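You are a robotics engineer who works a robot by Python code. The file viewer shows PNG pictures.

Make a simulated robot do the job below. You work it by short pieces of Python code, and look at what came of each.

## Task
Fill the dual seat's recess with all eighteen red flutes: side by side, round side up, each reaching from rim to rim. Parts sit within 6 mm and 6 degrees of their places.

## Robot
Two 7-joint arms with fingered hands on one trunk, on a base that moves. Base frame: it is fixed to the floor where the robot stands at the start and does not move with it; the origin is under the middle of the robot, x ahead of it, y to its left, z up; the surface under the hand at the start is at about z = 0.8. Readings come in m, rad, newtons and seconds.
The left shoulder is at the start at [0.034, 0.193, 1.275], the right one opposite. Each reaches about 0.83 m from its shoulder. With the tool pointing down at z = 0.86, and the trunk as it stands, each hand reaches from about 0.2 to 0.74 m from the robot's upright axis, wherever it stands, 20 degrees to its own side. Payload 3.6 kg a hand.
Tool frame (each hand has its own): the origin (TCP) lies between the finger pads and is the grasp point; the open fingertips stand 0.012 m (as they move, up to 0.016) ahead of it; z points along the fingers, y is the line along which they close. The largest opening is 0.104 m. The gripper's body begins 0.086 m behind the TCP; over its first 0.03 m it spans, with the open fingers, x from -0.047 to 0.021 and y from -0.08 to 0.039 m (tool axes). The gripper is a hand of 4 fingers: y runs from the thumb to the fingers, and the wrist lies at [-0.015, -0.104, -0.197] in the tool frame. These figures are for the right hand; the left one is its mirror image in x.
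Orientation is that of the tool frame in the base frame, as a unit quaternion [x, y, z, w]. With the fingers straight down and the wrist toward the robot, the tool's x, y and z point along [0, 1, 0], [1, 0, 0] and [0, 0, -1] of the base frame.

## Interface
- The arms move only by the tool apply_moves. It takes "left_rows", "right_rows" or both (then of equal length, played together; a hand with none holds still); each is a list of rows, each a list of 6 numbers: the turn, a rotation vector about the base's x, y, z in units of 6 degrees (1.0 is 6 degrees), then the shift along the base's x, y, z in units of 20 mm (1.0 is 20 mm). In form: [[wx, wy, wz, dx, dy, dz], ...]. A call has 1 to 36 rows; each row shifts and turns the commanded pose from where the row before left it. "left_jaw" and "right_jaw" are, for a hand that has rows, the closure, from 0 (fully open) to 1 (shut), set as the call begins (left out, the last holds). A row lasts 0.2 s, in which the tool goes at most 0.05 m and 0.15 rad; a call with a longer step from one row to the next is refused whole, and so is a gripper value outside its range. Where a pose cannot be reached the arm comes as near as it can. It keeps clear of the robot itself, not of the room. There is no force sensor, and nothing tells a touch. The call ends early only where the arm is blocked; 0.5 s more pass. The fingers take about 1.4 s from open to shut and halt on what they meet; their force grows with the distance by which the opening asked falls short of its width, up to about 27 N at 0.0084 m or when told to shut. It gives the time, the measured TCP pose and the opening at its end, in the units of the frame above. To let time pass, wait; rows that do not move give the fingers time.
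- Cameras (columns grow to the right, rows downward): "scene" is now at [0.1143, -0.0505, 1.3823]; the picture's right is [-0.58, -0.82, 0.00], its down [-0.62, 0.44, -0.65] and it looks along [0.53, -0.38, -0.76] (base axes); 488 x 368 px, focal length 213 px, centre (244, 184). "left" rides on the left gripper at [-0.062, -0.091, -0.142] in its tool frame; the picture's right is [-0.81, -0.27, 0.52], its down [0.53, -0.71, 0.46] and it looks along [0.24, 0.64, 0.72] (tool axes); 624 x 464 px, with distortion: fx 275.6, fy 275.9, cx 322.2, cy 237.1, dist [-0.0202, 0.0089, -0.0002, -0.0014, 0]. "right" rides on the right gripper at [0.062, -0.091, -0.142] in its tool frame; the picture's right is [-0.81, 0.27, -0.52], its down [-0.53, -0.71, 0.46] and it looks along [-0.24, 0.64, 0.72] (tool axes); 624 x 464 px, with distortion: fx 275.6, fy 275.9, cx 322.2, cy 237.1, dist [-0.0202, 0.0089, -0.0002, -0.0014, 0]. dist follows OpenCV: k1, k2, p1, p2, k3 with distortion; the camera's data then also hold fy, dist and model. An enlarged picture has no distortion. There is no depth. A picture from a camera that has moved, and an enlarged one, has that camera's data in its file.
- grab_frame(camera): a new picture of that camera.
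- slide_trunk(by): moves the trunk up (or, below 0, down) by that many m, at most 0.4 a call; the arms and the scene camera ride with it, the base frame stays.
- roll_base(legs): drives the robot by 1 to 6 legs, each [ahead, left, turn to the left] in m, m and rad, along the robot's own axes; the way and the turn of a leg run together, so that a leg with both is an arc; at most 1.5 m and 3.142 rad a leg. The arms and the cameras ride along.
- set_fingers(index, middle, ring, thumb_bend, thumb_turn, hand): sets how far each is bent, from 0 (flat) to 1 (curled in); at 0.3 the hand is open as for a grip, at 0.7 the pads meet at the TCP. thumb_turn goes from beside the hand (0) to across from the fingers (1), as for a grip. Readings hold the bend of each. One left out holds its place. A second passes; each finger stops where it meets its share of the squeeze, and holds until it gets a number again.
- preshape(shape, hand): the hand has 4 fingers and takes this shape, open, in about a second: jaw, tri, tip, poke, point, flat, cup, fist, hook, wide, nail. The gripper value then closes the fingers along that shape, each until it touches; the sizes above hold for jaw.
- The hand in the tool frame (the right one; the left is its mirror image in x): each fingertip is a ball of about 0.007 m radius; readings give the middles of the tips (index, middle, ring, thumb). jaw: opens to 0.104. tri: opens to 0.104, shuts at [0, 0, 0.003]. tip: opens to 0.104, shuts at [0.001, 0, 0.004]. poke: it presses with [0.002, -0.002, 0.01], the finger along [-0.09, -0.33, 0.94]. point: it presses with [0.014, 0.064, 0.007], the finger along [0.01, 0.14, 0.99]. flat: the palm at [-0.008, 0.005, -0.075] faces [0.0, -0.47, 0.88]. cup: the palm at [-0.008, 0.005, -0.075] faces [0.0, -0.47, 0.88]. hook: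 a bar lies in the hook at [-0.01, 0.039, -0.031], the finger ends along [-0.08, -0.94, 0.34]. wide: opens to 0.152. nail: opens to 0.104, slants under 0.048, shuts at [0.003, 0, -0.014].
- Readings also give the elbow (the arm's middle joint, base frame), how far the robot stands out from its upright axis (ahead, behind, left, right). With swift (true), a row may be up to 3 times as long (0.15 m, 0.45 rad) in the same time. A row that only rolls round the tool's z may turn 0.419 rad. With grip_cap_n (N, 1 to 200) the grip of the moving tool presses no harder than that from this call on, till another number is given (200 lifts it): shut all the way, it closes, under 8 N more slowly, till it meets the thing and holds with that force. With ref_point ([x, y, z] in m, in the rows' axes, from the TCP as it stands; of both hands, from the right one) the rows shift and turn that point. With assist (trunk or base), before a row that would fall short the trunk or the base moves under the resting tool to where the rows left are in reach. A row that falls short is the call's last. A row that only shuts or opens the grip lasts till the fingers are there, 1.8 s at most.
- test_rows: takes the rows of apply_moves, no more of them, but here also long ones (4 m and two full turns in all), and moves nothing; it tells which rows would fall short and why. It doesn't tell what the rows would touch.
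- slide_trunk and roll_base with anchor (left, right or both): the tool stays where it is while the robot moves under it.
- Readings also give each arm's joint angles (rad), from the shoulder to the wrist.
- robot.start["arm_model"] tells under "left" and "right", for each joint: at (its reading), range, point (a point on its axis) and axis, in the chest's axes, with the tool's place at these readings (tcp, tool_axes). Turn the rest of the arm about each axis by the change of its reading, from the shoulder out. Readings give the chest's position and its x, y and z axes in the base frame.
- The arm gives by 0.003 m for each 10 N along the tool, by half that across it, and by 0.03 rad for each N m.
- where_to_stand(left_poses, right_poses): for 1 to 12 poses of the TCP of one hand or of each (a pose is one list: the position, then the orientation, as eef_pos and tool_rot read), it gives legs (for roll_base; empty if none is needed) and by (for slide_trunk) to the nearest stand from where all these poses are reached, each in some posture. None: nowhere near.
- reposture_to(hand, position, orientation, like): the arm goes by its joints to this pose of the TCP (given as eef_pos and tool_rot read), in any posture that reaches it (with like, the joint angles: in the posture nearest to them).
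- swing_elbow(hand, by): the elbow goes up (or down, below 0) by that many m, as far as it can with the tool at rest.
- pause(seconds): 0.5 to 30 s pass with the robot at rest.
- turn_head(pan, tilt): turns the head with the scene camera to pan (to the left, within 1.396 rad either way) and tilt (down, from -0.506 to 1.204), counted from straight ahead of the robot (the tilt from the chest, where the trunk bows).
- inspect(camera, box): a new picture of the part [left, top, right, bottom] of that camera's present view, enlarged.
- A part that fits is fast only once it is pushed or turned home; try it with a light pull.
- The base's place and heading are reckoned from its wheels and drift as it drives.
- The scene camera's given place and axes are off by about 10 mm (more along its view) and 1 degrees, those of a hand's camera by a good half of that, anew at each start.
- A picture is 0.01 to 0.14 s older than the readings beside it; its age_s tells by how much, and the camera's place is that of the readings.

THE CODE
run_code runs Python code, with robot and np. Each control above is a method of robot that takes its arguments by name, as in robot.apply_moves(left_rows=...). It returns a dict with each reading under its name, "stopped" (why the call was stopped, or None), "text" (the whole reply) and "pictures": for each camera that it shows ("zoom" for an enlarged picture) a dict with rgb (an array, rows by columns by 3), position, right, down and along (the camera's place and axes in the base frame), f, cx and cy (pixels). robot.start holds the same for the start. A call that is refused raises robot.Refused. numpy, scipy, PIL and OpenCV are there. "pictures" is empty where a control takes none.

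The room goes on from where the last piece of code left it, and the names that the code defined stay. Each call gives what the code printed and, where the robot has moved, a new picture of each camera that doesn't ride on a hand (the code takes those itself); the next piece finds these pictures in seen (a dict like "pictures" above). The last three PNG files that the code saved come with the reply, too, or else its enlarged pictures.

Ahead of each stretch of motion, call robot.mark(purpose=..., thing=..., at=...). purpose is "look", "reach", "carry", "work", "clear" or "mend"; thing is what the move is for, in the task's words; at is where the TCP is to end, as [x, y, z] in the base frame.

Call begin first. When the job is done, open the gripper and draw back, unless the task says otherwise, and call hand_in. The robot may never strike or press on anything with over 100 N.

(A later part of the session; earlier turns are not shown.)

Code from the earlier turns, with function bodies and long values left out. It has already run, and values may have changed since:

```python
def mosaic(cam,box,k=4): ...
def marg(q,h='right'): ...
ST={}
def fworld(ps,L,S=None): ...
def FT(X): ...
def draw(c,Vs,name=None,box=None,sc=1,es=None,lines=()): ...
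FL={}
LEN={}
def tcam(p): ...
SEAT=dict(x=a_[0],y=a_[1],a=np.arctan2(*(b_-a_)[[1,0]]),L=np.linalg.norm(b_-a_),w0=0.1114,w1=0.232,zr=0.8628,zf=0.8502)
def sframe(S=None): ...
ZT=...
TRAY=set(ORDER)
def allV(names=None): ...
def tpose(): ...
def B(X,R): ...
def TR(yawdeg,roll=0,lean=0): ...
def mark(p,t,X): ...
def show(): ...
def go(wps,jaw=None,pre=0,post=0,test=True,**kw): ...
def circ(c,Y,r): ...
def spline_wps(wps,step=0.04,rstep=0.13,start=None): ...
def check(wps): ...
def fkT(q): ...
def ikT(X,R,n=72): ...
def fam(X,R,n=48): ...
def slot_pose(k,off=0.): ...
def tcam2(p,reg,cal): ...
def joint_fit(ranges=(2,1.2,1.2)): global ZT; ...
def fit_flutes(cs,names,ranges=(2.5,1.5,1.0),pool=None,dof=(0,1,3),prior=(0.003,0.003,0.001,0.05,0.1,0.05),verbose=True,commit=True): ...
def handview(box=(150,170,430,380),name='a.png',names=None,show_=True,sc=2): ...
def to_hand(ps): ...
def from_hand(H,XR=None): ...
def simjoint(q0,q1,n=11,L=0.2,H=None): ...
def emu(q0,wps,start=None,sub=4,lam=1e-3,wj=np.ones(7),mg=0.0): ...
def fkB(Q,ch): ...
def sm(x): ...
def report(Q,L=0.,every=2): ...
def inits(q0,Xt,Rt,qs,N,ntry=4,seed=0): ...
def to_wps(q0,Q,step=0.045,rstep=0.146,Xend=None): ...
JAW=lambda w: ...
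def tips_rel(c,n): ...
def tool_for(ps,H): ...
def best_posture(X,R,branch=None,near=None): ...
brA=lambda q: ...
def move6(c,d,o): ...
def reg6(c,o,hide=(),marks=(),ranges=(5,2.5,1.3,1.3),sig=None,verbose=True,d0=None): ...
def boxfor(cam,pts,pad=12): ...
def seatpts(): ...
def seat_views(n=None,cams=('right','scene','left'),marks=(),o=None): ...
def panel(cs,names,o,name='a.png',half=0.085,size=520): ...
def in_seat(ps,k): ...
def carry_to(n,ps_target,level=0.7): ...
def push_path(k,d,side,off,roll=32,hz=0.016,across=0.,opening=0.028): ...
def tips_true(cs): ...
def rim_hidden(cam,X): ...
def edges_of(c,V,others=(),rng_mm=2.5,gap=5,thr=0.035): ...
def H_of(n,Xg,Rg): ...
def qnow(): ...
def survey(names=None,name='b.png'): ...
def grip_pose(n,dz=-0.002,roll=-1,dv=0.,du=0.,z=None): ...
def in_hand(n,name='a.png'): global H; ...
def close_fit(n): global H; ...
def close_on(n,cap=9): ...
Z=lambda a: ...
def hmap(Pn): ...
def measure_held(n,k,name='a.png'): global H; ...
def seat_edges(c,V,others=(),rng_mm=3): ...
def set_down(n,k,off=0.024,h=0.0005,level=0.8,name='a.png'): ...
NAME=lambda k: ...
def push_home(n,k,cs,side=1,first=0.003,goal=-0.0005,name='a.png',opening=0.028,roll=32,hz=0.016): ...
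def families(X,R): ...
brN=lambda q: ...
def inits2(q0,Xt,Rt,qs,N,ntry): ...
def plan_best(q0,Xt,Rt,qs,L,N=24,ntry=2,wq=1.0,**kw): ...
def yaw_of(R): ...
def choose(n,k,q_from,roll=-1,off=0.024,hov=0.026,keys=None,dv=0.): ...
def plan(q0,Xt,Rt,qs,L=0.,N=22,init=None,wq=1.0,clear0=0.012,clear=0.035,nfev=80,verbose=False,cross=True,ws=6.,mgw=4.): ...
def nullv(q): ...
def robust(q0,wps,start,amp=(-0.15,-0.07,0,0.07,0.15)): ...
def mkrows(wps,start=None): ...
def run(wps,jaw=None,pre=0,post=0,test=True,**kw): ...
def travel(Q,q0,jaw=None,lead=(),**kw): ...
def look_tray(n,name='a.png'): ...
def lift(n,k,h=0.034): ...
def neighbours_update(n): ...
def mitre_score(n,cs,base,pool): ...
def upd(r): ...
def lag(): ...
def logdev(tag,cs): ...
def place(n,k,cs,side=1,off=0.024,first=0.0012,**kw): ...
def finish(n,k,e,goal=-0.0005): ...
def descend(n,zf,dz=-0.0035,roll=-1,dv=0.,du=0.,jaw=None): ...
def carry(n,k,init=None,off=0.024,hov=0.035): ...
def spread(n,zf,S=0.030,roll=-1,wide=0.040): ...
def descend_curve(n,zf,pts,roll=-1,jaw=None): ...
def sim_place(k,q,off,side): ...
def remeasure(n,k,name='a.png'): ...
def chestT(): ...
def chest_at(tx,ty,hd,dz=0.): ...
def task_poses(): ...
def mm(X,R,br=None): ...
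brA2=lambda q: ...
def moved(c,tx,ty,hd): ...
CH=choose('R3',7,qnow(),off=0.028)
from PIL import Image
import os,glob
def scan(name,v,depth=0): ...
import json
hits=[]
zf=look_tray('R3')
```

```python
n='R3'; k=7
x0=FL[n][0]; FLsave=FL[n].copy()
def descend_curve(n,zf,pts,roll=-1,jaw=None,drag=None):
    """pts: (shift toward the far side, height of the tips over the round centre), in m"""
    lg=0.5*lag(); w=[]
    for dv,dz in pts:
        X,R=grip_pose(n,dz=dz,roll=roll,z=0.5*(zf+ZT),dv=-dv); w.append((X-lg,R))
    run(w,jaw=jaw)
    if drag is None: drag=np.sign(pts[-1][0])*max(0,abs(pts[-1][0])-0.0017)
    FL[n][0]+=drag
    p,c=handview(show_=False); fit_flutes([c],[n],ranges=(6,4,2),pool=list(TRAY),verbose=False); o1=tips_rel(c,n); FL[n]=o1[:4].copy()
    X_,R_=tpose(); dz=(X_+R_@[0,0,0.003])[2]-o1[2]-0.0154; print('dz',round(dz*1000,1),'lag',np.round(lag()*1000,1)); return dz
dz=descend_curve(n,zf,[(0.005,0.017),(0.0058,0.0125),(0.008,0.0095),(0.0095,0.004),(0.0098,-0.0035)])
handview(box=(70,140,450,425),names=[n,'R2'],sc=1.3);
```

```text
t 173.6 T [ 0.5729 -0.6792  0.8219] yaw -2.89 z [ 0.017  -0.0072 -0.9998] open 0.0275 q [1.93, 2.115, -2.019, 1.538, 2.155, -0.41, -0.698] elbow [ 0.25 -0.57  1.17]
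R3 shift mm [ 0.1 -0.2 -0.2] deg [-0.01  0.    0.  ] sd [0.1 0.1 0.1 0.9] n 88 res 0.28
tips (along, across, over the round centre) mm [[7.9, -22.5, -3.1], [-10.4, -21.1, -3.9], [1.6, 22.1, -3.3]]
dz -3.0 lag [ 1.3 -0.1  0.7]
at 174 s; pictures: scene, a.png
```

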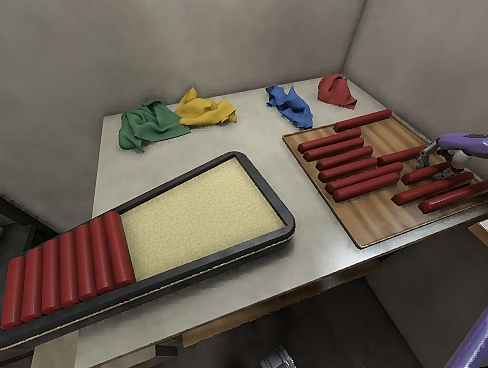

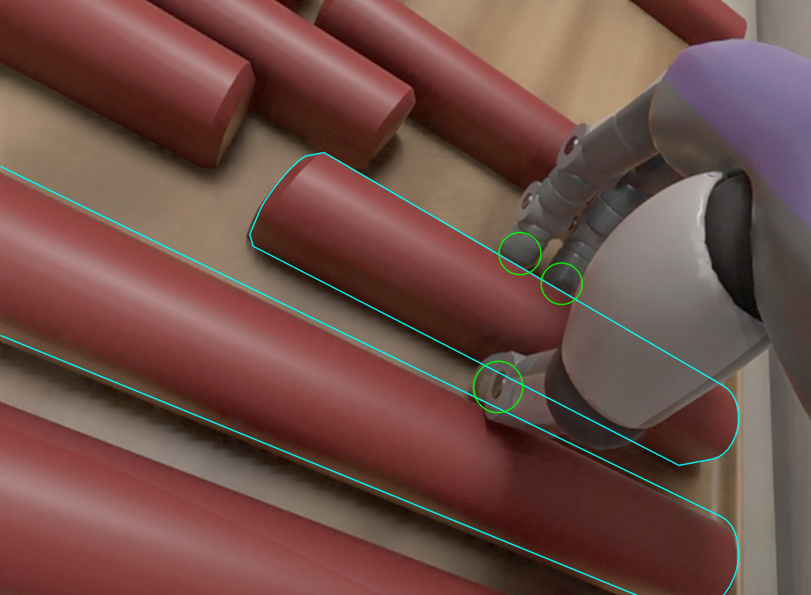

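```python
assert dz<-0.001
close_on(n); neighbours_update(n); lift(n,k)
BIAS=np.array([0.001,0,0]); carry(n,k,CH[0][4],off=0.028)
cs=measure_held(n,k); print(np.round(lag()*1000,1))
```

```text
t 174.7 T [ 0.573  -0.6792  0.8218] yaw -2.95 z [ 0.017  -0.0072 -0.9998] open 0.0206 q [1.93, 2.115, -2.019, 1.539, 2.155, -0.41, -0.696] elbow [ 0.25 -0.57  1.17]
R3 shift mm [-0.2  0.2  0.5] deg [0.08 0.   0.  ] sd [0.1 0.1 0.1 0.9] n 88 res 0.26
tips (along, across, over the round centre) mm [[8.3, -16.4, -4.2], [-10.2, -17.1, -4.4], [0.8, 19.4, -3.8]]
R2 shift mm [1.  0.3 0. ] deg [-0.16  0.    0.  ] sd [0.  0.2 0.8] n 53 res 0.27
t 175.8 T [ 0.5744 -0.6796  0.8556] yaw -2.79 z [ 0.0154 -0.006  -0.9999] open 0.0201 q [1.847, 2.154, -1.887, 1.581, 2.128, -0.468, -0.637] elbow [ 0.24 -0.57  1.19]
R3 shift mm [-1.3 -0.7  0.6] deg [-1.41 -0.89  1.29] sd [ 0.2  0.1  0.4  3.8 14.1  6.4] n 79 res 0.15
in hand [-0.0008 -0.0011  0.0142] opening 0.0201
carry cost 4.2
rows 18 emu err 0.0001 end [ 2.26  0.61 -2.02  1.97  1.73 -0.56 -0.19]
t 180.0 T [0.6053 0.0241 0.9028] yaw -263.87 z [-0.0252 -0.0063 -0.9997] open 0.0201 q [2.274, 0.599, -2.032, 1.962, 1.749, -0.555, -0.188] elbow [ 0.61 -0.35  1.21]
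right reg mm/mrad [-0.9 -1.2 -0.2 -0.   1.5 -0.5] n 113 res 0.13
scene reg mm/mrad [ 0.   0.   0.1 -0.  -0.1 -0.1] n 240 res 0.04
left reg mm/mrad [ 1.1 -0.4 -0.2 -0.2  0.6  1. ] n 185 res 0.07
R3 shift mm [ 0.3 -0.1 -1.4] deg [ 0.18  1.39 -0.31] sd [0.1 0.1 0.  0.7 5.5 0.9] n 213 res 0.29
slot 7 [27.9 -1.  35.5 -1.   1.6 -0.9]
[ 1.  -1.3 -1. ]
at 180 s; pictures: scene, b.png, a.png
```

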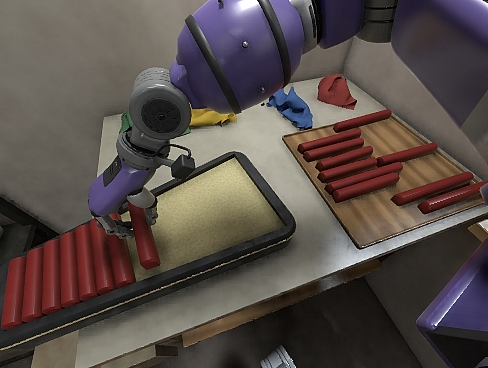

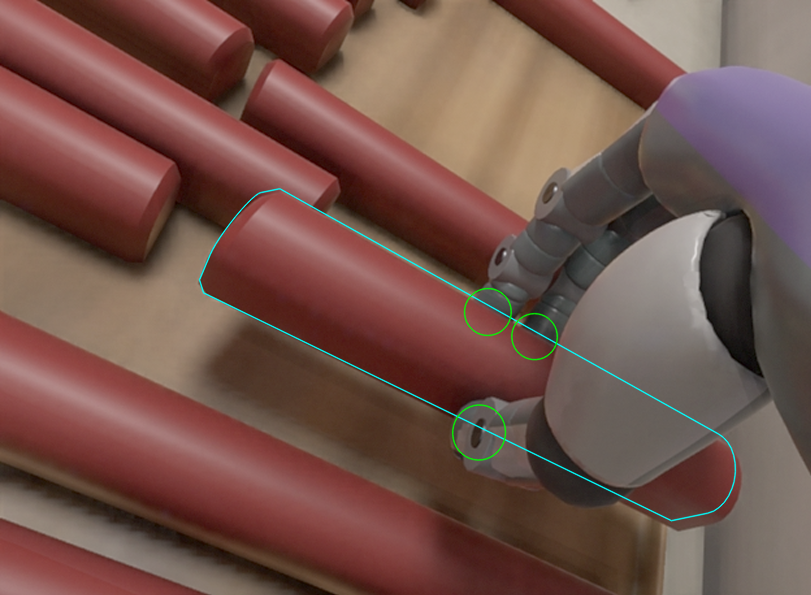

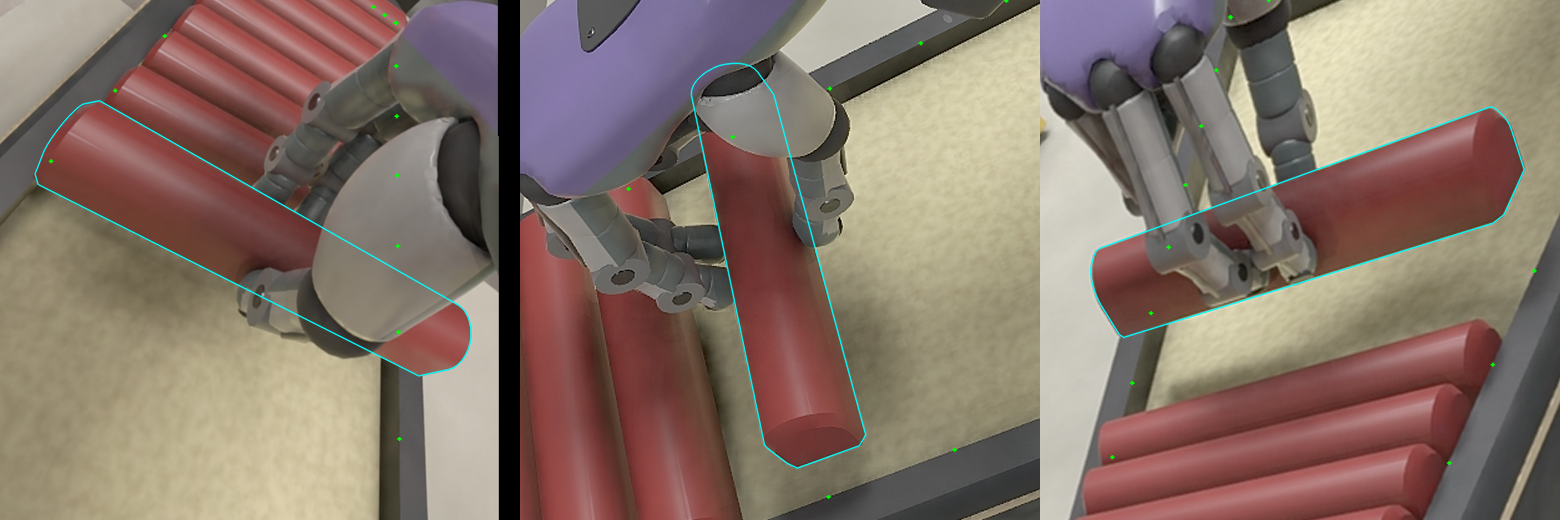

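```python
cs=set_down(n,k,off=0.028,name=None); e=in_seat(FL[n],k); assert abs(e[2])<2.5 and abs(e[5])<2,'not down'
o,ds,ns=sframe(); t_=tips_true(cs)-FL[n][:3]; print('tips',np.round(np.c_[t_@ds,t_@ns,t_[:,2]]*1000,1).tolist())
e,cs=push_home(n,k,cs,side=-1,first=0.002)
```

```text
t 181.1 T [0.6062 0.0222 0.867 ] yaw -262.94 z [-0.0129  0.0256 -0.9996] open 0.0201 q [2.183, 0.604, -2.051, 1.934, 1.679, -0.489, -0.232] elbow [ 0.61 -0.35  1.18]
right reg mm/mrad [-1.3 -0.4 -0.1  0.8  1.   0.5] n 138 res 0.15
scene reg mm/mrad [-0.  -0.   0.  -0.  -0.1 -0.1] n 216 res 0.04
left reg mm/mrad [ 1.  -0.3 -0.1 -0.2  0.4  0.7] n 116 res 0.06
R3 shift mm [ 1.6 -0.4 -0. ] deg [-0.06 -0.93  0.13] sd [0.1 0.1 0.1 0.8 6.6 1.2] n 164 res 0.32
down 7 [28.7  1.5  0.5 -0.1 -0.9  0.1]
tips [[-17.5, -13.0, 10.9], [-18.9, 6.3, 12.2], [18.3, -3.6, 12.2]]
t 183.9 T [0.6052 0.0459 0.8815] yaw -260.31 z [-0.0889  0.5222 -0.8482] open 0.0287 q [1.609, 0.815, -1.545, 1.88, 2.25, -0.403, -1.185] elbow [ 0.57 -0.41  1.06]
right reg mm/mrad [-1.1 -1.1 -0.3 -0.8  0.2  0.8] n 96 res 0.09
scene reg mm/mrad [-0.   0.  -0.  -0.  -0.1 -0.1] n 131 res 0.05
left reg mm/mrad [ 1.  -0.4 -0.2 -0.1  0.7  0.8] n 125 res 0.1
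R3 shift mm [ 1.1 -0.   0. ] deg [-1.83  0.    0.  ] sd [0.1 0.1 1. ] n 147 res 0.54
pushed 7 [ 2.2  1.   0.  -1.8  0.   0. ] tips [[-17.4, -8.5, 37.3], [-17.6, 10.0, 37.8], [20.7, 0.7, 15.6]]
at 184 s; pictures: scene, a.png
```

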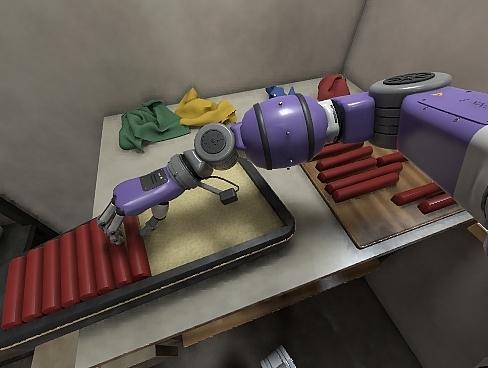

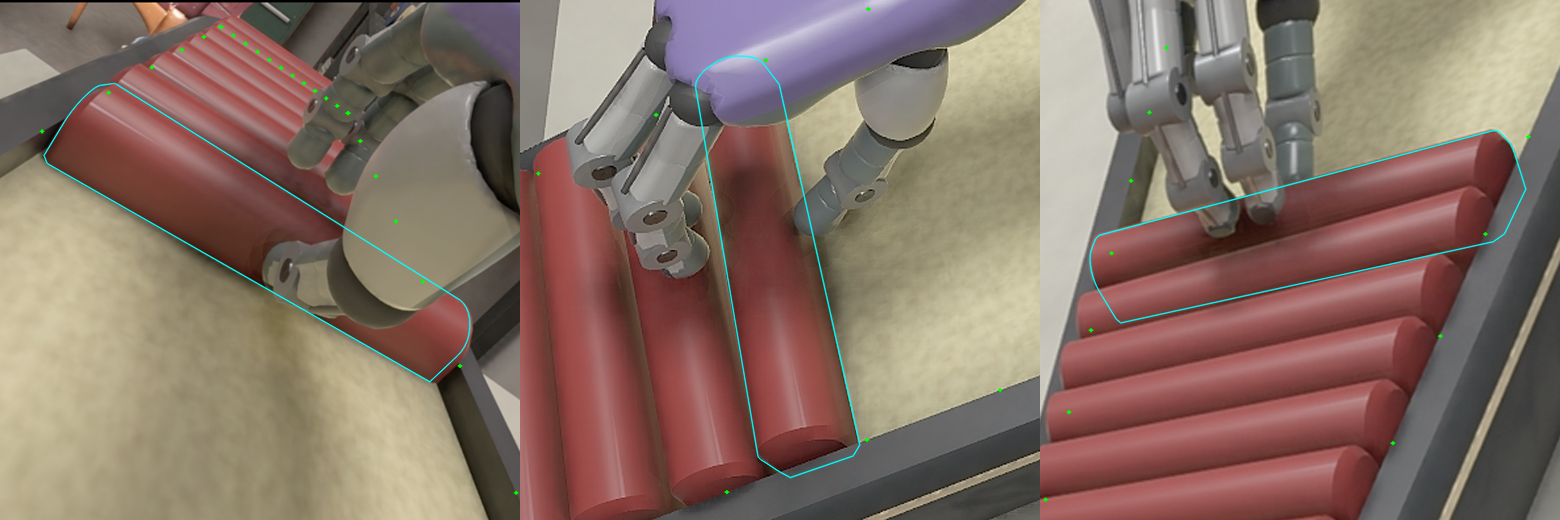

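```python
lead=finish(n,k,e)
n='L5'; k=8
q_after=emu(qnow(),lead,start=tpose())[0][-1]
CH=choose(n,k,q_after)
report(CH[0][3],every=4); report(CH[0][4],LEN[n],every=4)
sim_place(k,CH[0][4][-1],0.024,1);
```

```text
t 184.4 T [0.6049 0.0475 0.881 ] yaw -260.31 z [-0.0889  0.5222 -0.8482] open 0.0287 q [1.613, 0.806, -1.548, 1.878, 2.244, -0.398, -1.176] elbow [ 0.57 -0.41  1.06]
place posture [ 2.39 -0.07 -2.16  1.59 -1.21  1.65 -0.02] 0.33
(1, 0, 1) cost 3.4 13.2 rows 16 41 turn 271 pick [ 0.15  2.11 -0.81  2.07  2.54  0.42 -0.39] m 0.32 place [ 2.21  0.02 -1.94  1.59 -1.41  1.87  0.04]
(-1, -1, -1) cost 13.2 16.2 rows 41 38 turn -61 pick [-0.31  2.42 -0.74  2.07 -0.89 -0.74 -2.91] m 0.09 place [ 2.37 -0.06 -2.12  1.59 -1.24  1.68 -0.01]
(-1, 0, -1) cost 5.9 10.9 rows 23 38 turn 269 pick [ 0.3   2.04 -0.87  2.07 -0.42 -0.36  2.5 ] m 0.45 place [ 2.13  0.05 -1.85  1.59 -1.49  1.96  0.05]
(-1, 0, 1) cost 4.0 8.3 rows 18 36 turn 274 pick [ 1.67  1.9  -1.81  2.07  0.68 -0.46  1.02] m 0.45 place [ 2.4  -0.08 -2.16  1.59 -1.21  1.65 -0.03]
(1, -1, -1) cost 14.9 2.7 rows 47 14 turn -77 pick [ 2.13  1.97 -2.13  2.07 -2.32  0.59 -2.4 ] m 0.44 place [ 2.24  0.01 -1.97  1.59 -1.38  1.83  0.03]
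0 [0.612 0.01  0.901] yaw -265 z [-0.04  0.57 -0.82] clr 0.019 q [ 1.54  0.95 -1.46  1.98  2.3  -0.36 -1.23] el [ 0.54 -0.45  1.06]
4 [ 0.634 -0.112  0.92 ] yaw 83 z [ 0.08  0.58 -0.81] clr 0.046 q [ 1.23  1.34 -1.15  2.1   2.59 -0.41 -1.51] el [ 0.46 -0.54  1.1 ]
8 [ 0.658 -0.205  0.946] yaw 78 z [ 0.04  0.32 -0.95] clr 0.07 q [ 1.42  1.52 -1.12  2.07  2.23 -0.67 -0.98] el [ 0.43 -0.56  1.15]
12 [ 0.662 -0.275  0.941] yaw 57 z [ 0.01  0.03 -1.  ] clr 0.082 q [ 1.46  1.64 -1.1   2.19  1.68 -0.78 -0.24] el [ 0.4  -0.57  1.17]
16 [ 0.646 -0.353  0.921] yaw 33 z [ 0.   -0.07 -1.  ] clr 0.095 q [ 1.42  1.86 -1.2   2.31  1.28 -0.69  0.31] el [ 0.35 -0.57  1.21]
20 [ 0.632 -0.434  0.889] yaw 15 z [ 0.08  0.   -1.  ] clr 0.042 q [ 1.52  2.04 -1.55  2.27  0.92 -0.39  0.68] el [ 0.29 -0.57  1.22]
23 [ 0.649 -0.481  0.849] yaw 0 z [ 0.02  0.   -1.  ] clr 0.001 q [ 1.63  1.94 -1.7   2.11  0.81 -0.49  0.91] el [ 0.31 -0.58  1.2 ]
0 [ 0.652 -0.453  0.87 ] yaw 5 z [ 0.11  0.03 -0.99] clr 0.006 q [ 1.69  1.99 -1.74  2.19  0.71 -0.43  0.94] el [ 0.29 -0.58  1.2 ]
4 [ 0.682 -0.306  0.912] yaw 29 z [ 0.33  0.24 -0.91] clr 0.027 q [ 2.    1.85 -1.98  2.32  0.33 -0.27  1.08] el [ 0.33 -0.58  1.16]
8 [ 0.693 -0.181  0.917] yaw 67 z [ 0.22  0.46 -0.86] clr 0.028 q [ 2.34  1.45 -2.32  2.06 -0.08  0.24  1.31] el [ 0.45 -0.55  1.16]
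12 [ 0.668 -0.126  0.923] yaw -237 z [-0.08  0.24 -0.97] clr 0.028 q [ 2.42  0.88 -2.34  1.65 -0.3   0.99  1.29] el [ 0.57 -0.43  1.22]
16 [ 0.642 -0.086  0.922] yaw -180 z [-0.06  0.03 -1.  ] clr 0.029 q [ 2.38  0.42 -2.25  1.44 -0.54  1.47  0.89] el [ 0.61 -0.3   1.24]
20 [ 0.622 -0.041  0.914] yaw -123 z [-0.01 -0.   -1.  ] clr 0.019 q [ 2.37  0.09 -2.19  1.46 -0.89  1.66  0.37] el [ 0.6  -0.19  1.24]
23 [ 0.61  -0.     0.903] yaw -80 z [ 0.   -0.02 -1.  ] clr 0.012 q [ 2.4  -0.08 -2.16  1.59 -1.21  1.65 -0.03] el [ 0.58 -0.14  1.25]
place sim err 0.0001 margins [0.3, 0.39, 0.43, 0.45, 0.47, 0.48] [ 2.41  0.34 -2.08  1.94 -1.39  1.19 -0.01]
at 184 s; pictures: scene
```

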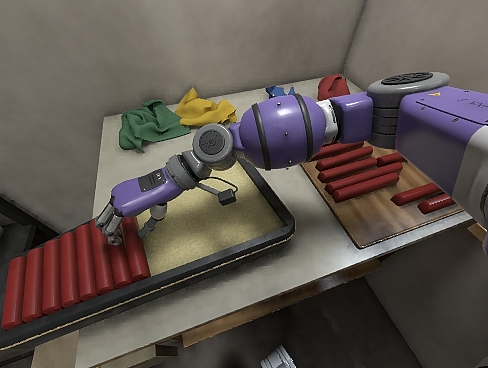

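```python
def fams2(X,R,nsw=72):
    s,d=ikT(X,R,nsw); F={}
    for q,e in s:
        if q[2]>0.6 or e[1]<-0.68 or e[2]<1.0: continue
        key=(int(np.sign(q[5])),int(np.round((q[4]+q[6])/(np.pi/2))))
        sc=marg(q).min()
        if key not in F or sc>F[key][0]: F[key]=(sc,q)
    return F
def pr(tag,X,R):
    F=fams2(X,R); print(tag)
    for key,(sc,q) in sorted(F.items(),key=lambda a:a[0][1]): print('     ',key,round(sc,2),q.round(2))
o,ds,ns=sframe()
for kk in (8,13):
    for side in (1,-1):
        R0_=TR(np.degrees(SEAT['a'])+(0 if side>0 else 180),-1); pr(f'slot {kk} side {side} hover',slot_pose(kk,0.024)[:3]+[0,0,0.04],R0_)
        R1=TR(np.degrees(SEAT['a'])+(0 if side>0 else 180),side*32); X1=slot_pose(kk)[:3]+ds*0.0206+[0,0,0.016]-R1@np.array([0,side*0.0215,0.0033]); pr(f'slot {kk} side {side} push',X1,R1)
for m in ('L5','L3','R1'):
    Xg,Rg=grip_pose(m); pr(m+' 0',Xg,Rg); pr(m+' 180',Xg,Z(180)@Rg)
```

```text
slot 8 side 1 hover
      (1, -1) 0.32 [ 2.37 -0.08 -2.17  1.58 -1.23  1.64 -0.02]
      (-1, 3) 0.07 [ 2.63 -0.33 -2.5   1.58  2.29 -1.31  2.93]
slot 8 side 1 push
      (1, -1) 0.61 [ 2.18  0.37 -1.89  1.9  -1.56  1.36  0.03]
      (-1, 3) 0.04 [ 2.68  0.01 -2.49  1.9   2.14 -0.73  2.96]
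slot 8 side -1 hover
      (1, 1) 0.32 [ 2.36  0.61 -2.2   1.97 -1.19  0.43  2.68]
      (-1, 1) 0.54 [ 2.21  0.68 -2.01  1.97  1.78 -0.57 -0.37]
slot 8 side -1 push
      (-1, -3) 0.27 [ 2.17  0.73 -2.3   1.9  -2.55 -0.38 -2.46]
      (1, 1) 0.62 [ 1.83  0.87 -1.83  1.9  -0.39  0.35  1.52]
      (-1, 1) 0.62 [ 1.51  0.88 -1.42  1.9   2.21 -0.49 -1.19]
slot 13 side 1 hover
      (1, -1) 0.36 [ 2.39  0.33 -2.2   1.95 -1.45  1.65  0.  ]
slot 13 side 1 push
      (1, -1) 0.39 [ 2.4   0.72 -2.17  2.13 -1.57  1.21 -0.15]
      (-1, 3) 0.11 [ 1.58  0.8  -1.21  2.13  1.27 -1.83  2.9 ]
slot 13 side -1 hover
      (1, 1) 0.48 [ 2.15  1.09 -1.93  2.03 -1.19  0.76  2.35]
      (-1, 1) 0.48 [ 2.15  1.09 -1.93  2.03  1.95 -0.76 -0.79]
slot 13 side -1 push
      (-1, -3) 0.26 [-0.7   2.24  0.42  1.86 -2.6  -0.73 -2.51]
      (1, 1) 0.65 [ 1.85  1.18 -1.87  1.86 -0.28  0.67  1.3 ]
      (-1, 1) 0.65 [ 0.87  1.   -0.59  1.86  2.14 -0.98 -1.29]
L5 0
      (1, -3) 0.45 [ 1.97  1.93 -2.02  2.07 -2.36  0.54 -2.3 ]
      (-1, -2) 0.1 [-0.32  2.43 -0.74  2.07 -0.89 -0.74 -2.91]
      (1, 1) 0.4 [ 0.05  2.16 -0.77  2.07  2.45  0.46 -0.25]
      (-1, 1) 0.45 [ 0.38  2.02 -0.91  2.07 -0.33 -0.35  2.37]
      (1, 2) 0.24 [-0.19  2.32 -0.73  2.07  2.3   0.62  0.08]
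L5 180
      (1, -1) 0.45 [-0.7   2.06  0.42  1.31 -0.97  1.51  0.15]
      (-1, -1) 0.14 [ 1.79  1.27 -1.69  1.31  1.78 -1.82 -2.86]
      (1, 0) 0.46 [-0.66  2.11  0.32  1.31 -0.9   1.47  0.12]
      (-1, 4) 0.06 [-0.63  2.46 -0.21  1.31  2.79 -1.24  2.94]
L3 0
      (1, -3) 0.3 [ 1.82  2.11 -2.    2.21 -2.54  0.46 -2.18]
      (-1, -2) 0.08 [-0.46  2.49 -0.88  2.21 -0.91 -1.05 -2.87]
      (1, 1) 0.3 [-0.05  2.25 -0.95  2.21  2.26  0.74 -0.05]
      (-1, 1) 0.3 [ 0.55  2.07 -1.23  2.21 -0.6  -0.46  2.56]
      (1, 2) 0.17 [-0.31  2.39 -0.89  2.21  2.23  0.92  0.15]
L3 180
      (1, -1) 0.55 [-0.38  1.9   0.15  1.6  -1.08  1.46  0.28]
      (-1, -1) 0.25 [ 1.6   1.47 -1.53  1.6   1.77 -1.76 -2.75]
      (1, 0) 0.61 [-0.36  1.96  0.07  1.6  -1.02  1.4   0.25]
      (-1, 0) 0.11 [-0.36  1.96  0.07  1.6   2.12 -1.4  -2.89]
      (-1, 4) 0.03 [-0.5   2.49 -0.4   1.6   2.83 -1.04  2.91]
R1 0
      (-1, -3) 0.52 [ 0.85  2.05 -1.84  1.64 -2.   -0.6  -2.47]
      (-1, -2) 0.46 [-0.63  2.1  -1.2   1.64 -1.3  -1.32 -2.54]
      (1, 1) 0.55 [ 0.3   2.01 -1.59  1.64  1.45  0.86  0.57]
      (-1, 1) 0.26 [ 1.86  2.3  -2.06  1.64  2.44 -0.42 -1.09]
      (1, 2) 0.49 [-0.51  2.08 -1.24  1.64  1.78  1.25  0.59]
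R1 180
      (1, -1) 0.69 [ 0.17  1.86 -0.76  1.32 -1.03  1.32 -0.3 ]
      (1, 0) 0.15 [-0.88  2.42 -0.94  1.32  0.37  1.05 -1.12]
      (-1, 0) 0.12 [-0.93  2.45 -0.97  1.32 -2.68 -1.07  1.97]
      (-1, 3) 0.34 [-0.28  2.06 -0.7   1.32  2.52 -1.12  2.64]
at 184 s; pictures: none, as the robot has not moved
```

```python
mark('reach',NAME(k),grip_pose(n)[0])
travel(CH[0][3],q_after,lead=lead)
survey(name=None); zf=look_tray(n); print(zf,np.round(lag()*1000,1))
```

```text
rows 20 emu err 0.0001 end [ 1.63  1.94 -1.7   2.11  0.81 -0.49  0.91]
t 188.8 T [ 0.6478 -0.4806  0.851 ] yaw 0.51 z [ 0.0122 -0.0033 -0.9999] open 0.0287 q [1.567, 1.951, -1.646, 2.115, 0.829, -0.48, 0.916] elbow [ 0.31 -0.58  1.2 ]
seat check [ 0.1  0.  -0.   0.   0.   0. ] {0: [-0.2, -0.3, 0.5], 1: [-0.3, -0.0, 0.1], 2: [-0.4, 0.5, 0.6], 3: [-0.5, -0.1, 0.2], 4: [-1.0, 0.4, 0.1], 5: [-1.5, 0.4, 0.0], 6: [-1.5, -0.8, 0.6], 7: [-0.7, 1.0, -0.6]}
L5 shift mm [ 0.2  0.  -0.4] deg [-0.09  0.    0.  ] sd [0.1 0.1 0.2 2.1] n 48 res 0.18
tips (along, across, over the round centre) mm [[-10.5, 19.1, 24.8], [8.0, 19.7, 25.2], [-0.8, -24.6, 26.1]]
L4 spacing -42.9 yaw 2.8
L6 spacing 37.3 yaw 2.8
0.8066855424045783 [ 0.  -1.2 -0.4]
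at 189 s; pictures: scene, a.png
```

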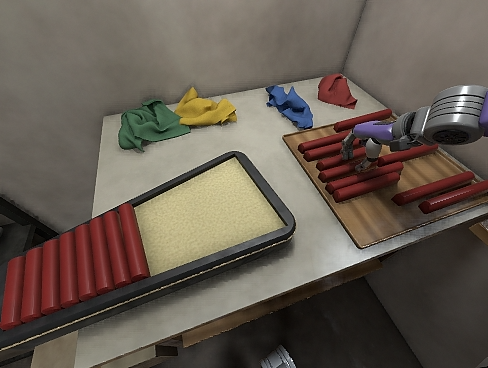

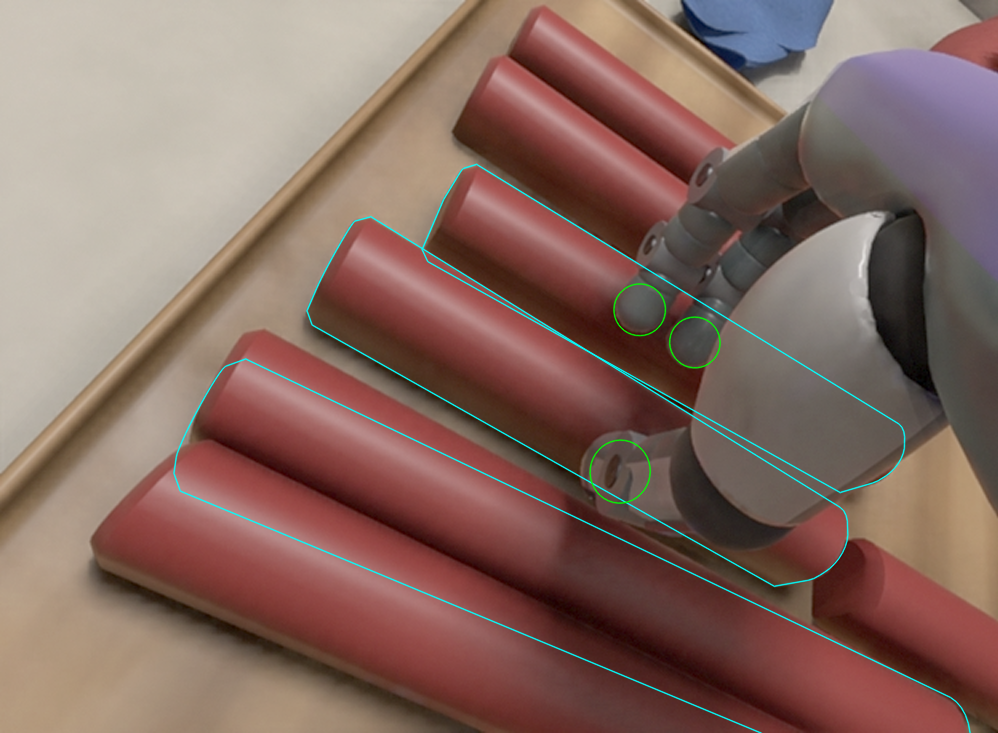

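```python
p,c=handview(box=(70,140,450,425),show_=False)
FL['L4']=np.array([0.6095,-0.5057,ZT,0.0]); FL['L3']=np.array([0.5836,-0.4883,ZT,np.pi])
pts=np.concatenate([fworld(FL[m],LEN[m]) for m in TRAY]); csn=tcam(mosaic('scene',boxfor('scene',pts),4))
fit_flutes([c],['L3','L4','L6','L7','L8'],ranges=(5,3,1.5,1.2),pool=list(TRAY),prior=(.005,.003,.001,.1,.1,.1))
draw(c,list(allV(['L3','L4','L5','L6','L7','L8']).values()),'a.png',sc=1.5)
draw(csn,list(allV(TRAY).values()),'b.png',sc=1.3)
for m in ('L4','L6'): print(m,'spacing',round(1000*float(FL[m][0]-FL[n][0]+np.tan(FL[m][3])*(FL[m][1]-FL[n][1])),1),'yaw',round(np.degrees(FL[m][3]),1))
print({m:FL[m].round(4).tolist() for m in sorted(TRAY)})
```

```text
L3 shift mm [2.4 0.  0. ] deg [0.5 0.  0. ] sd [0.2 0.1 4. ] n 32 res 0.23
L4 shift mm [ 2.2 -0.2  0. ] deg [0.59 0.   0.  ] sd [0.1 0.1 0.8] n 57 res 0.16
L6 shift mm [-0.1  0.   0. ] deg [-0.07  0.    0.  ] sd [0.1 0.1 2.5] n 36 res 0.27
L7 shift mm [-0.  -0.4  0. ] deg [0.14 0.   0.  ] sd [0.3 0.2 4.8] n 35 res 0.09
L8 shift mm [-1.  -0.3  0. ] deg [0.34 0.   0.  ] sd [0.4 0.2 6.2] n 22 res 0.09
L4 spacing -38.4 yaw 0.6
L6 spacing 37.2 yaw 2.8
{'L3': [0.586, -0.4883, 0.807, 3.1502], 'L4': [0.6117, -0.5059, 0.807, 0.0103], 'L5': [0.6499, -0.4816, 0.8067, 0.0002], 'L6': [0.6879, -0.499, 0.807, 0.0484], 'L7': [0.7296, -0.4915, 0.807, 0.0005], 'L8': [0.7661, -0.5015, 0.807, 0.0292], 'R1': [0.4921, -0.674, 0.807, 3.1392], 'R2': [0.5284, -0.645, 0.807, -0.0031], 'R5': [0.6432, -0.6719, 0.807, -0.0079], 'R9': [0.8187, -0.6588, 0.807, 3.1789]}
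at 189 s; pictures: a.png, b.png
```

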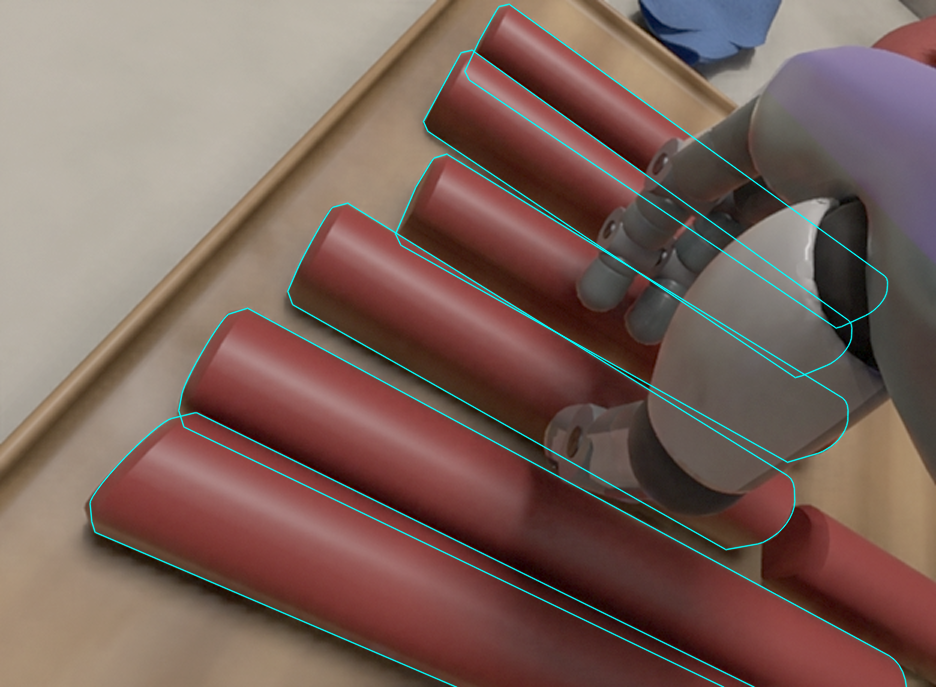

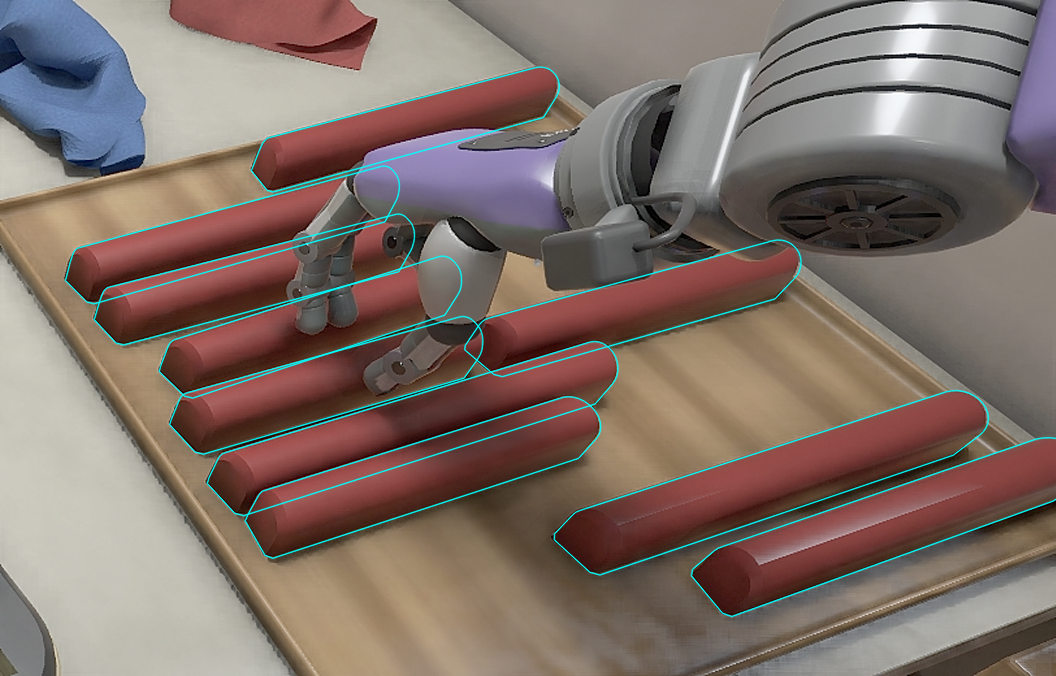

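```python
spread(n,zf,S=0.038,wide=0.036)
p,c=handview(box=(70,140,450,425),show_=False)
FL['L4'][0]-=0.004; FL['L3'][0]-=0.004; FL['L6'][0]+=0.005
fit_flutes([c],['L3','L4','L6','L5'],ranges=(5,3,1.5,1.2),pool=list(TRAY),prior=(.005,.003,.001,.1,.1,.1))
for m in ('L4','L6'): print(m,'spacing',round(1000*float(FL[m][0]-FL[n][0]+np.tan(FL[m][3])*(FL[m][1]-FL[n][1])),1),'yaw',round(np.degrees(FL[m][3]),1))
draw(c,list(allV(['L3','L4','L5','L6']).values()),'a.png',sc=1.5)
```

```text
t 189.7 T [ 0.6507 -0.4821  0.8339] yaw -0.05 z [ 0.0205  0.0054 -0.9998] open 0.0233 q [1.592, 1.918, -1.71, 2.082, 0.742, -0.456, 0.991] elbow [ 0.32 -0.58  1.2 ]
L5 shift mm [ 1.3 -0.   0.3] deg [-0.22  0.    0.  ] sd [0.1 0.1 0.1 1.5] n 55 res 0.19
tips (along, across, over the round centre) mm [[-8.3, 17.7, 8.0], [9.5, 17.2, 8.2], [0.9, -18.7, 8.8]]
lag [ 0.1  0.2 -0.2]
t 190.4 T [ 0.6509 -0.482   0.8339] yaw 0.1 z [ 0.0183  0.0022 -0.9998] open 0.0369 q [1.592, 1.916, -1.709, 2.08, 0.744, -0.456, 0.99] elbow [ 0.32 -0.58  1.2 ]
L3 shift mm [-1.3 -0.2  0. ] deg [0.44 0.   0.  ] sd [0.1 0.1 1.3] n 52 res 0.41
L4 shift mm [0.  0.2 0. ] deg [1.22 0.   0.  ] sd [0.1 0.1 0.8] n 54 res 0.22
L6 shift mm [-3.3  1.2  0. ] deg [-5.21  0.    0.  ] sd [0.2 0.1 4.1] n 25 res 0.51
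L5 shift mm [1.4 0.  0. ] deg [-0.27  0.    0.  ] sd [0.1 0.1 1.3] n 61 res 0.25
L4 spacing -44.3 yaw 1.8
L6 spacing 39.1 yaw -2.4
at 190 s; pictures: scene, a.png
```

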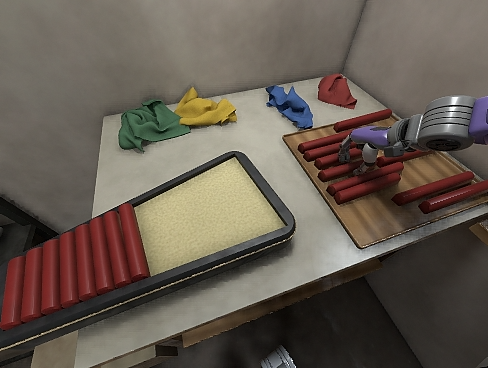

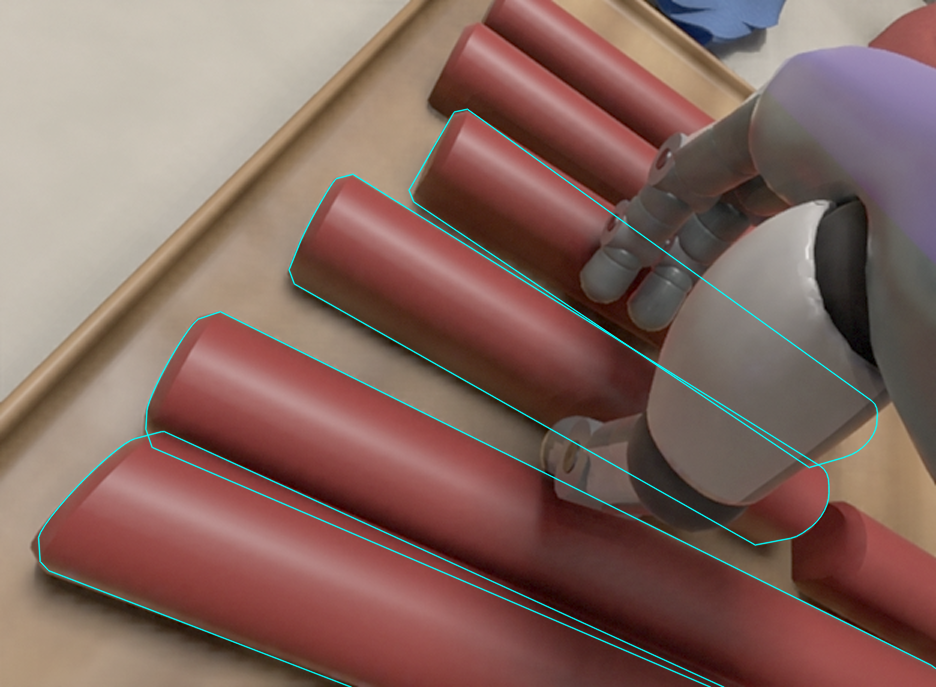

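```python
FL['L6']=np.array([0.695,-0.499,ZT,0.01])
dz=descend(n,zf,jaw=JAW(0.029))
```

```text
t 191.3 T [ 0.6537 -0.4814  0.8239] yaw -0.47 z [ 0.02    0.0009 -0.9998] open 0.0287 q [1.62, 1.892, -1.759, 2.066, 0.667, -0.454, 1.061] elbow [ 0.33 -0.58  1.19]
L5 shift mm [-0.2  0.   0.4] deg [0.08 0.   0.  ] sd [0.1 0.1 0.1 1.2] n 66 res 0.18
tips (along, across, over the round centre) mm [[-9.8, 18.2, -1.1], [7.2, 18.9, -1.5], [-2.2, -17.2, -0.7]]
dz -1.6 lag [-2.4 -0.2 -2.1]
at 191 s; pictures: scene, 986_zoom.png
```

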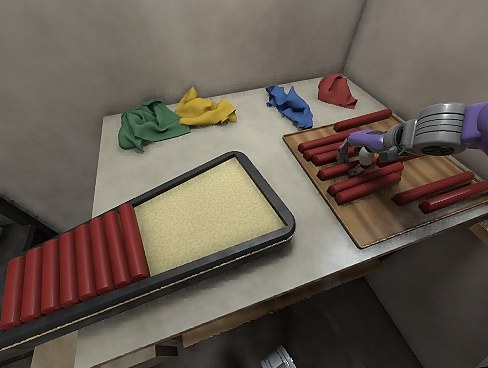

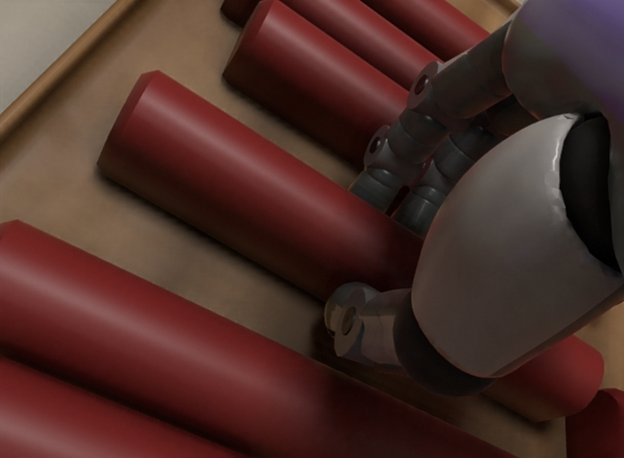

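```python
print(ST['right_fingertips'],ST['right_bend'],ST['right_opening'])
r=robot.grab_frame(camera='right'); print({k:v for k,v in r.items() if k.startswith('right')})
print(robot.test_rows(right_rows=[[0.]*6])['text'])
p,c=handview(box=(150,170,430,380),show_=False)
X_,R_=tpose(); tips=np.array(ST['right_fingertips'])[[0,1,3]]@R_.T+X_
draw(c,list(allV([n,'L4','L6']).values()),'a.png',sc=2,lines=[circ(c,t,0.007) for t in tips])
csn=tcam(mosaic('scene',boxfor('scene',fworld(FL[n],LEN[n]),pad=20),6)); draw(csn,list(allV([n,'L4','L6']).values()),'b.png',sc=1.5,lines=[circ(csn,t,0.007) for t in tips])
```

```text
[[0.009, 0.0197, 0.0029], [-0.008, 0.0204, 0.0033], [-0.0247, -0.0067, -0.0595], [0.0014, -0.0157, 0.0018]] [0.6, 0.61, 0.98, 0.61, 1.0] 0.0287
{}
every row is in reach
right fingertips at the last pose, as now bent (base frame): [[0.444, -0.695, 0.819], [0.437, -0.711, 0.819], [0.405, -0.715, 0.881], [0.407, -0.688, 0.82]]
at 191 s; pictures: scene, a.png, b.png
```

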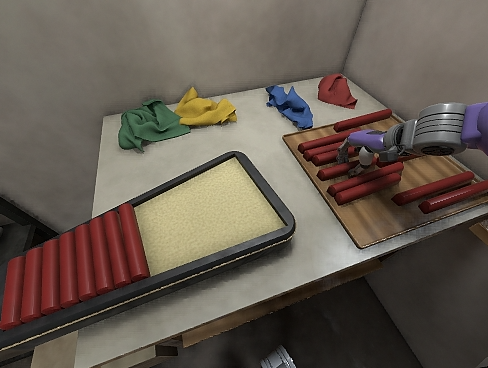

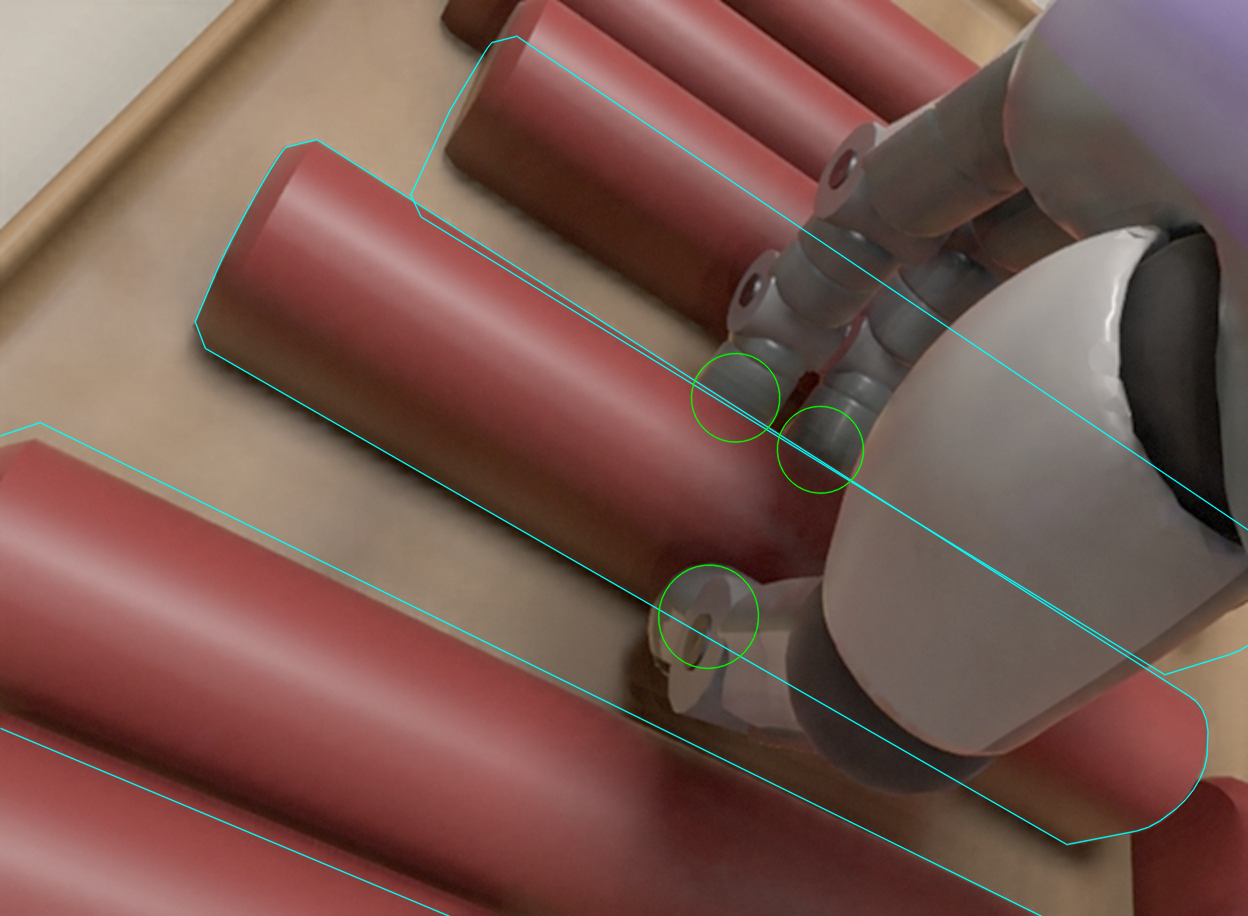

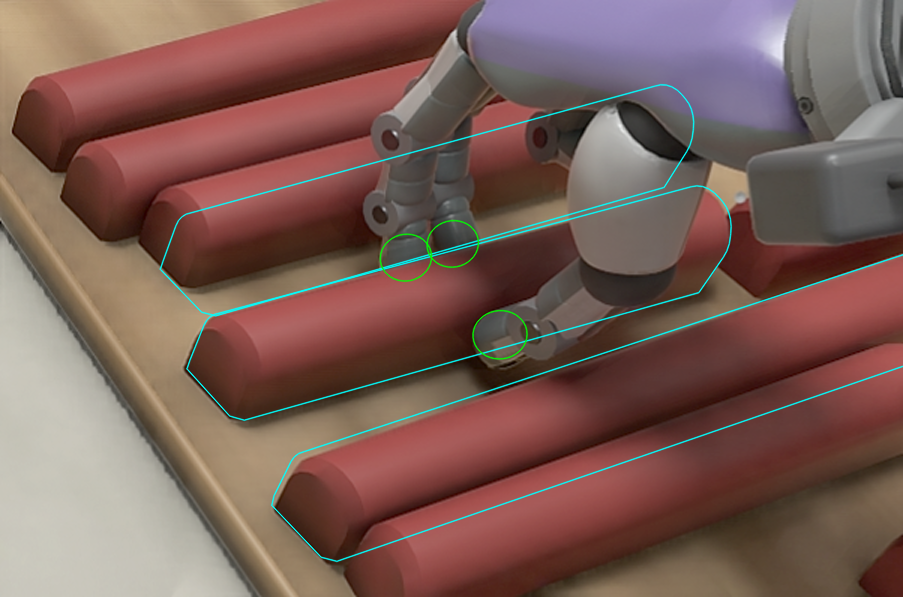

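```python
upd(robot.apply_moves(right_rows=[[0.]*6],right_jaw=JAW(0.033))); show()
p,c=handview(show_=False); fit_flutes([c],[n],ranges=(4,2),pool=list(TRAY),verbose=False); o1=tips_rel(c,n); FL[n]=o1[:4].copy(); print(np.round(lag()*1000,1),ST['right_fingertips'])
```

```text
t 192.0 T [ 0.6519 -0.4805  0.822 ] yaw -0.47 z [ 0.0172  0.0004 -0.9999] open 0.0333 q [1.616, 1.888, -1.761, 2.063, 0.67, -0.456, 1.059] elbow [ 0.33 -0.58  1.19]
L5 shift mm [-0.3 -0.   0.6] deg [0.14 0.   0.  ] sd [0.1 0.1 0.1 1.1] n 73 res 0.19
tips (along, across, over the round centre) mm [[-10.5, 21.2, -3.9], [6.0, 21.4, -4.9], [-2.6, -27.2, -4.5]]
[ 0.2 -1.1 -0.6] [[0.0086, 0.0227, 0.0031], [-0.0079, 0.0231, 0.0041], [-0.0248, -0.0072, -0.0552], [0.0002, -0.0256, 0.0029]]
at 192 s; pictures: scene, 999_zoom.png
```

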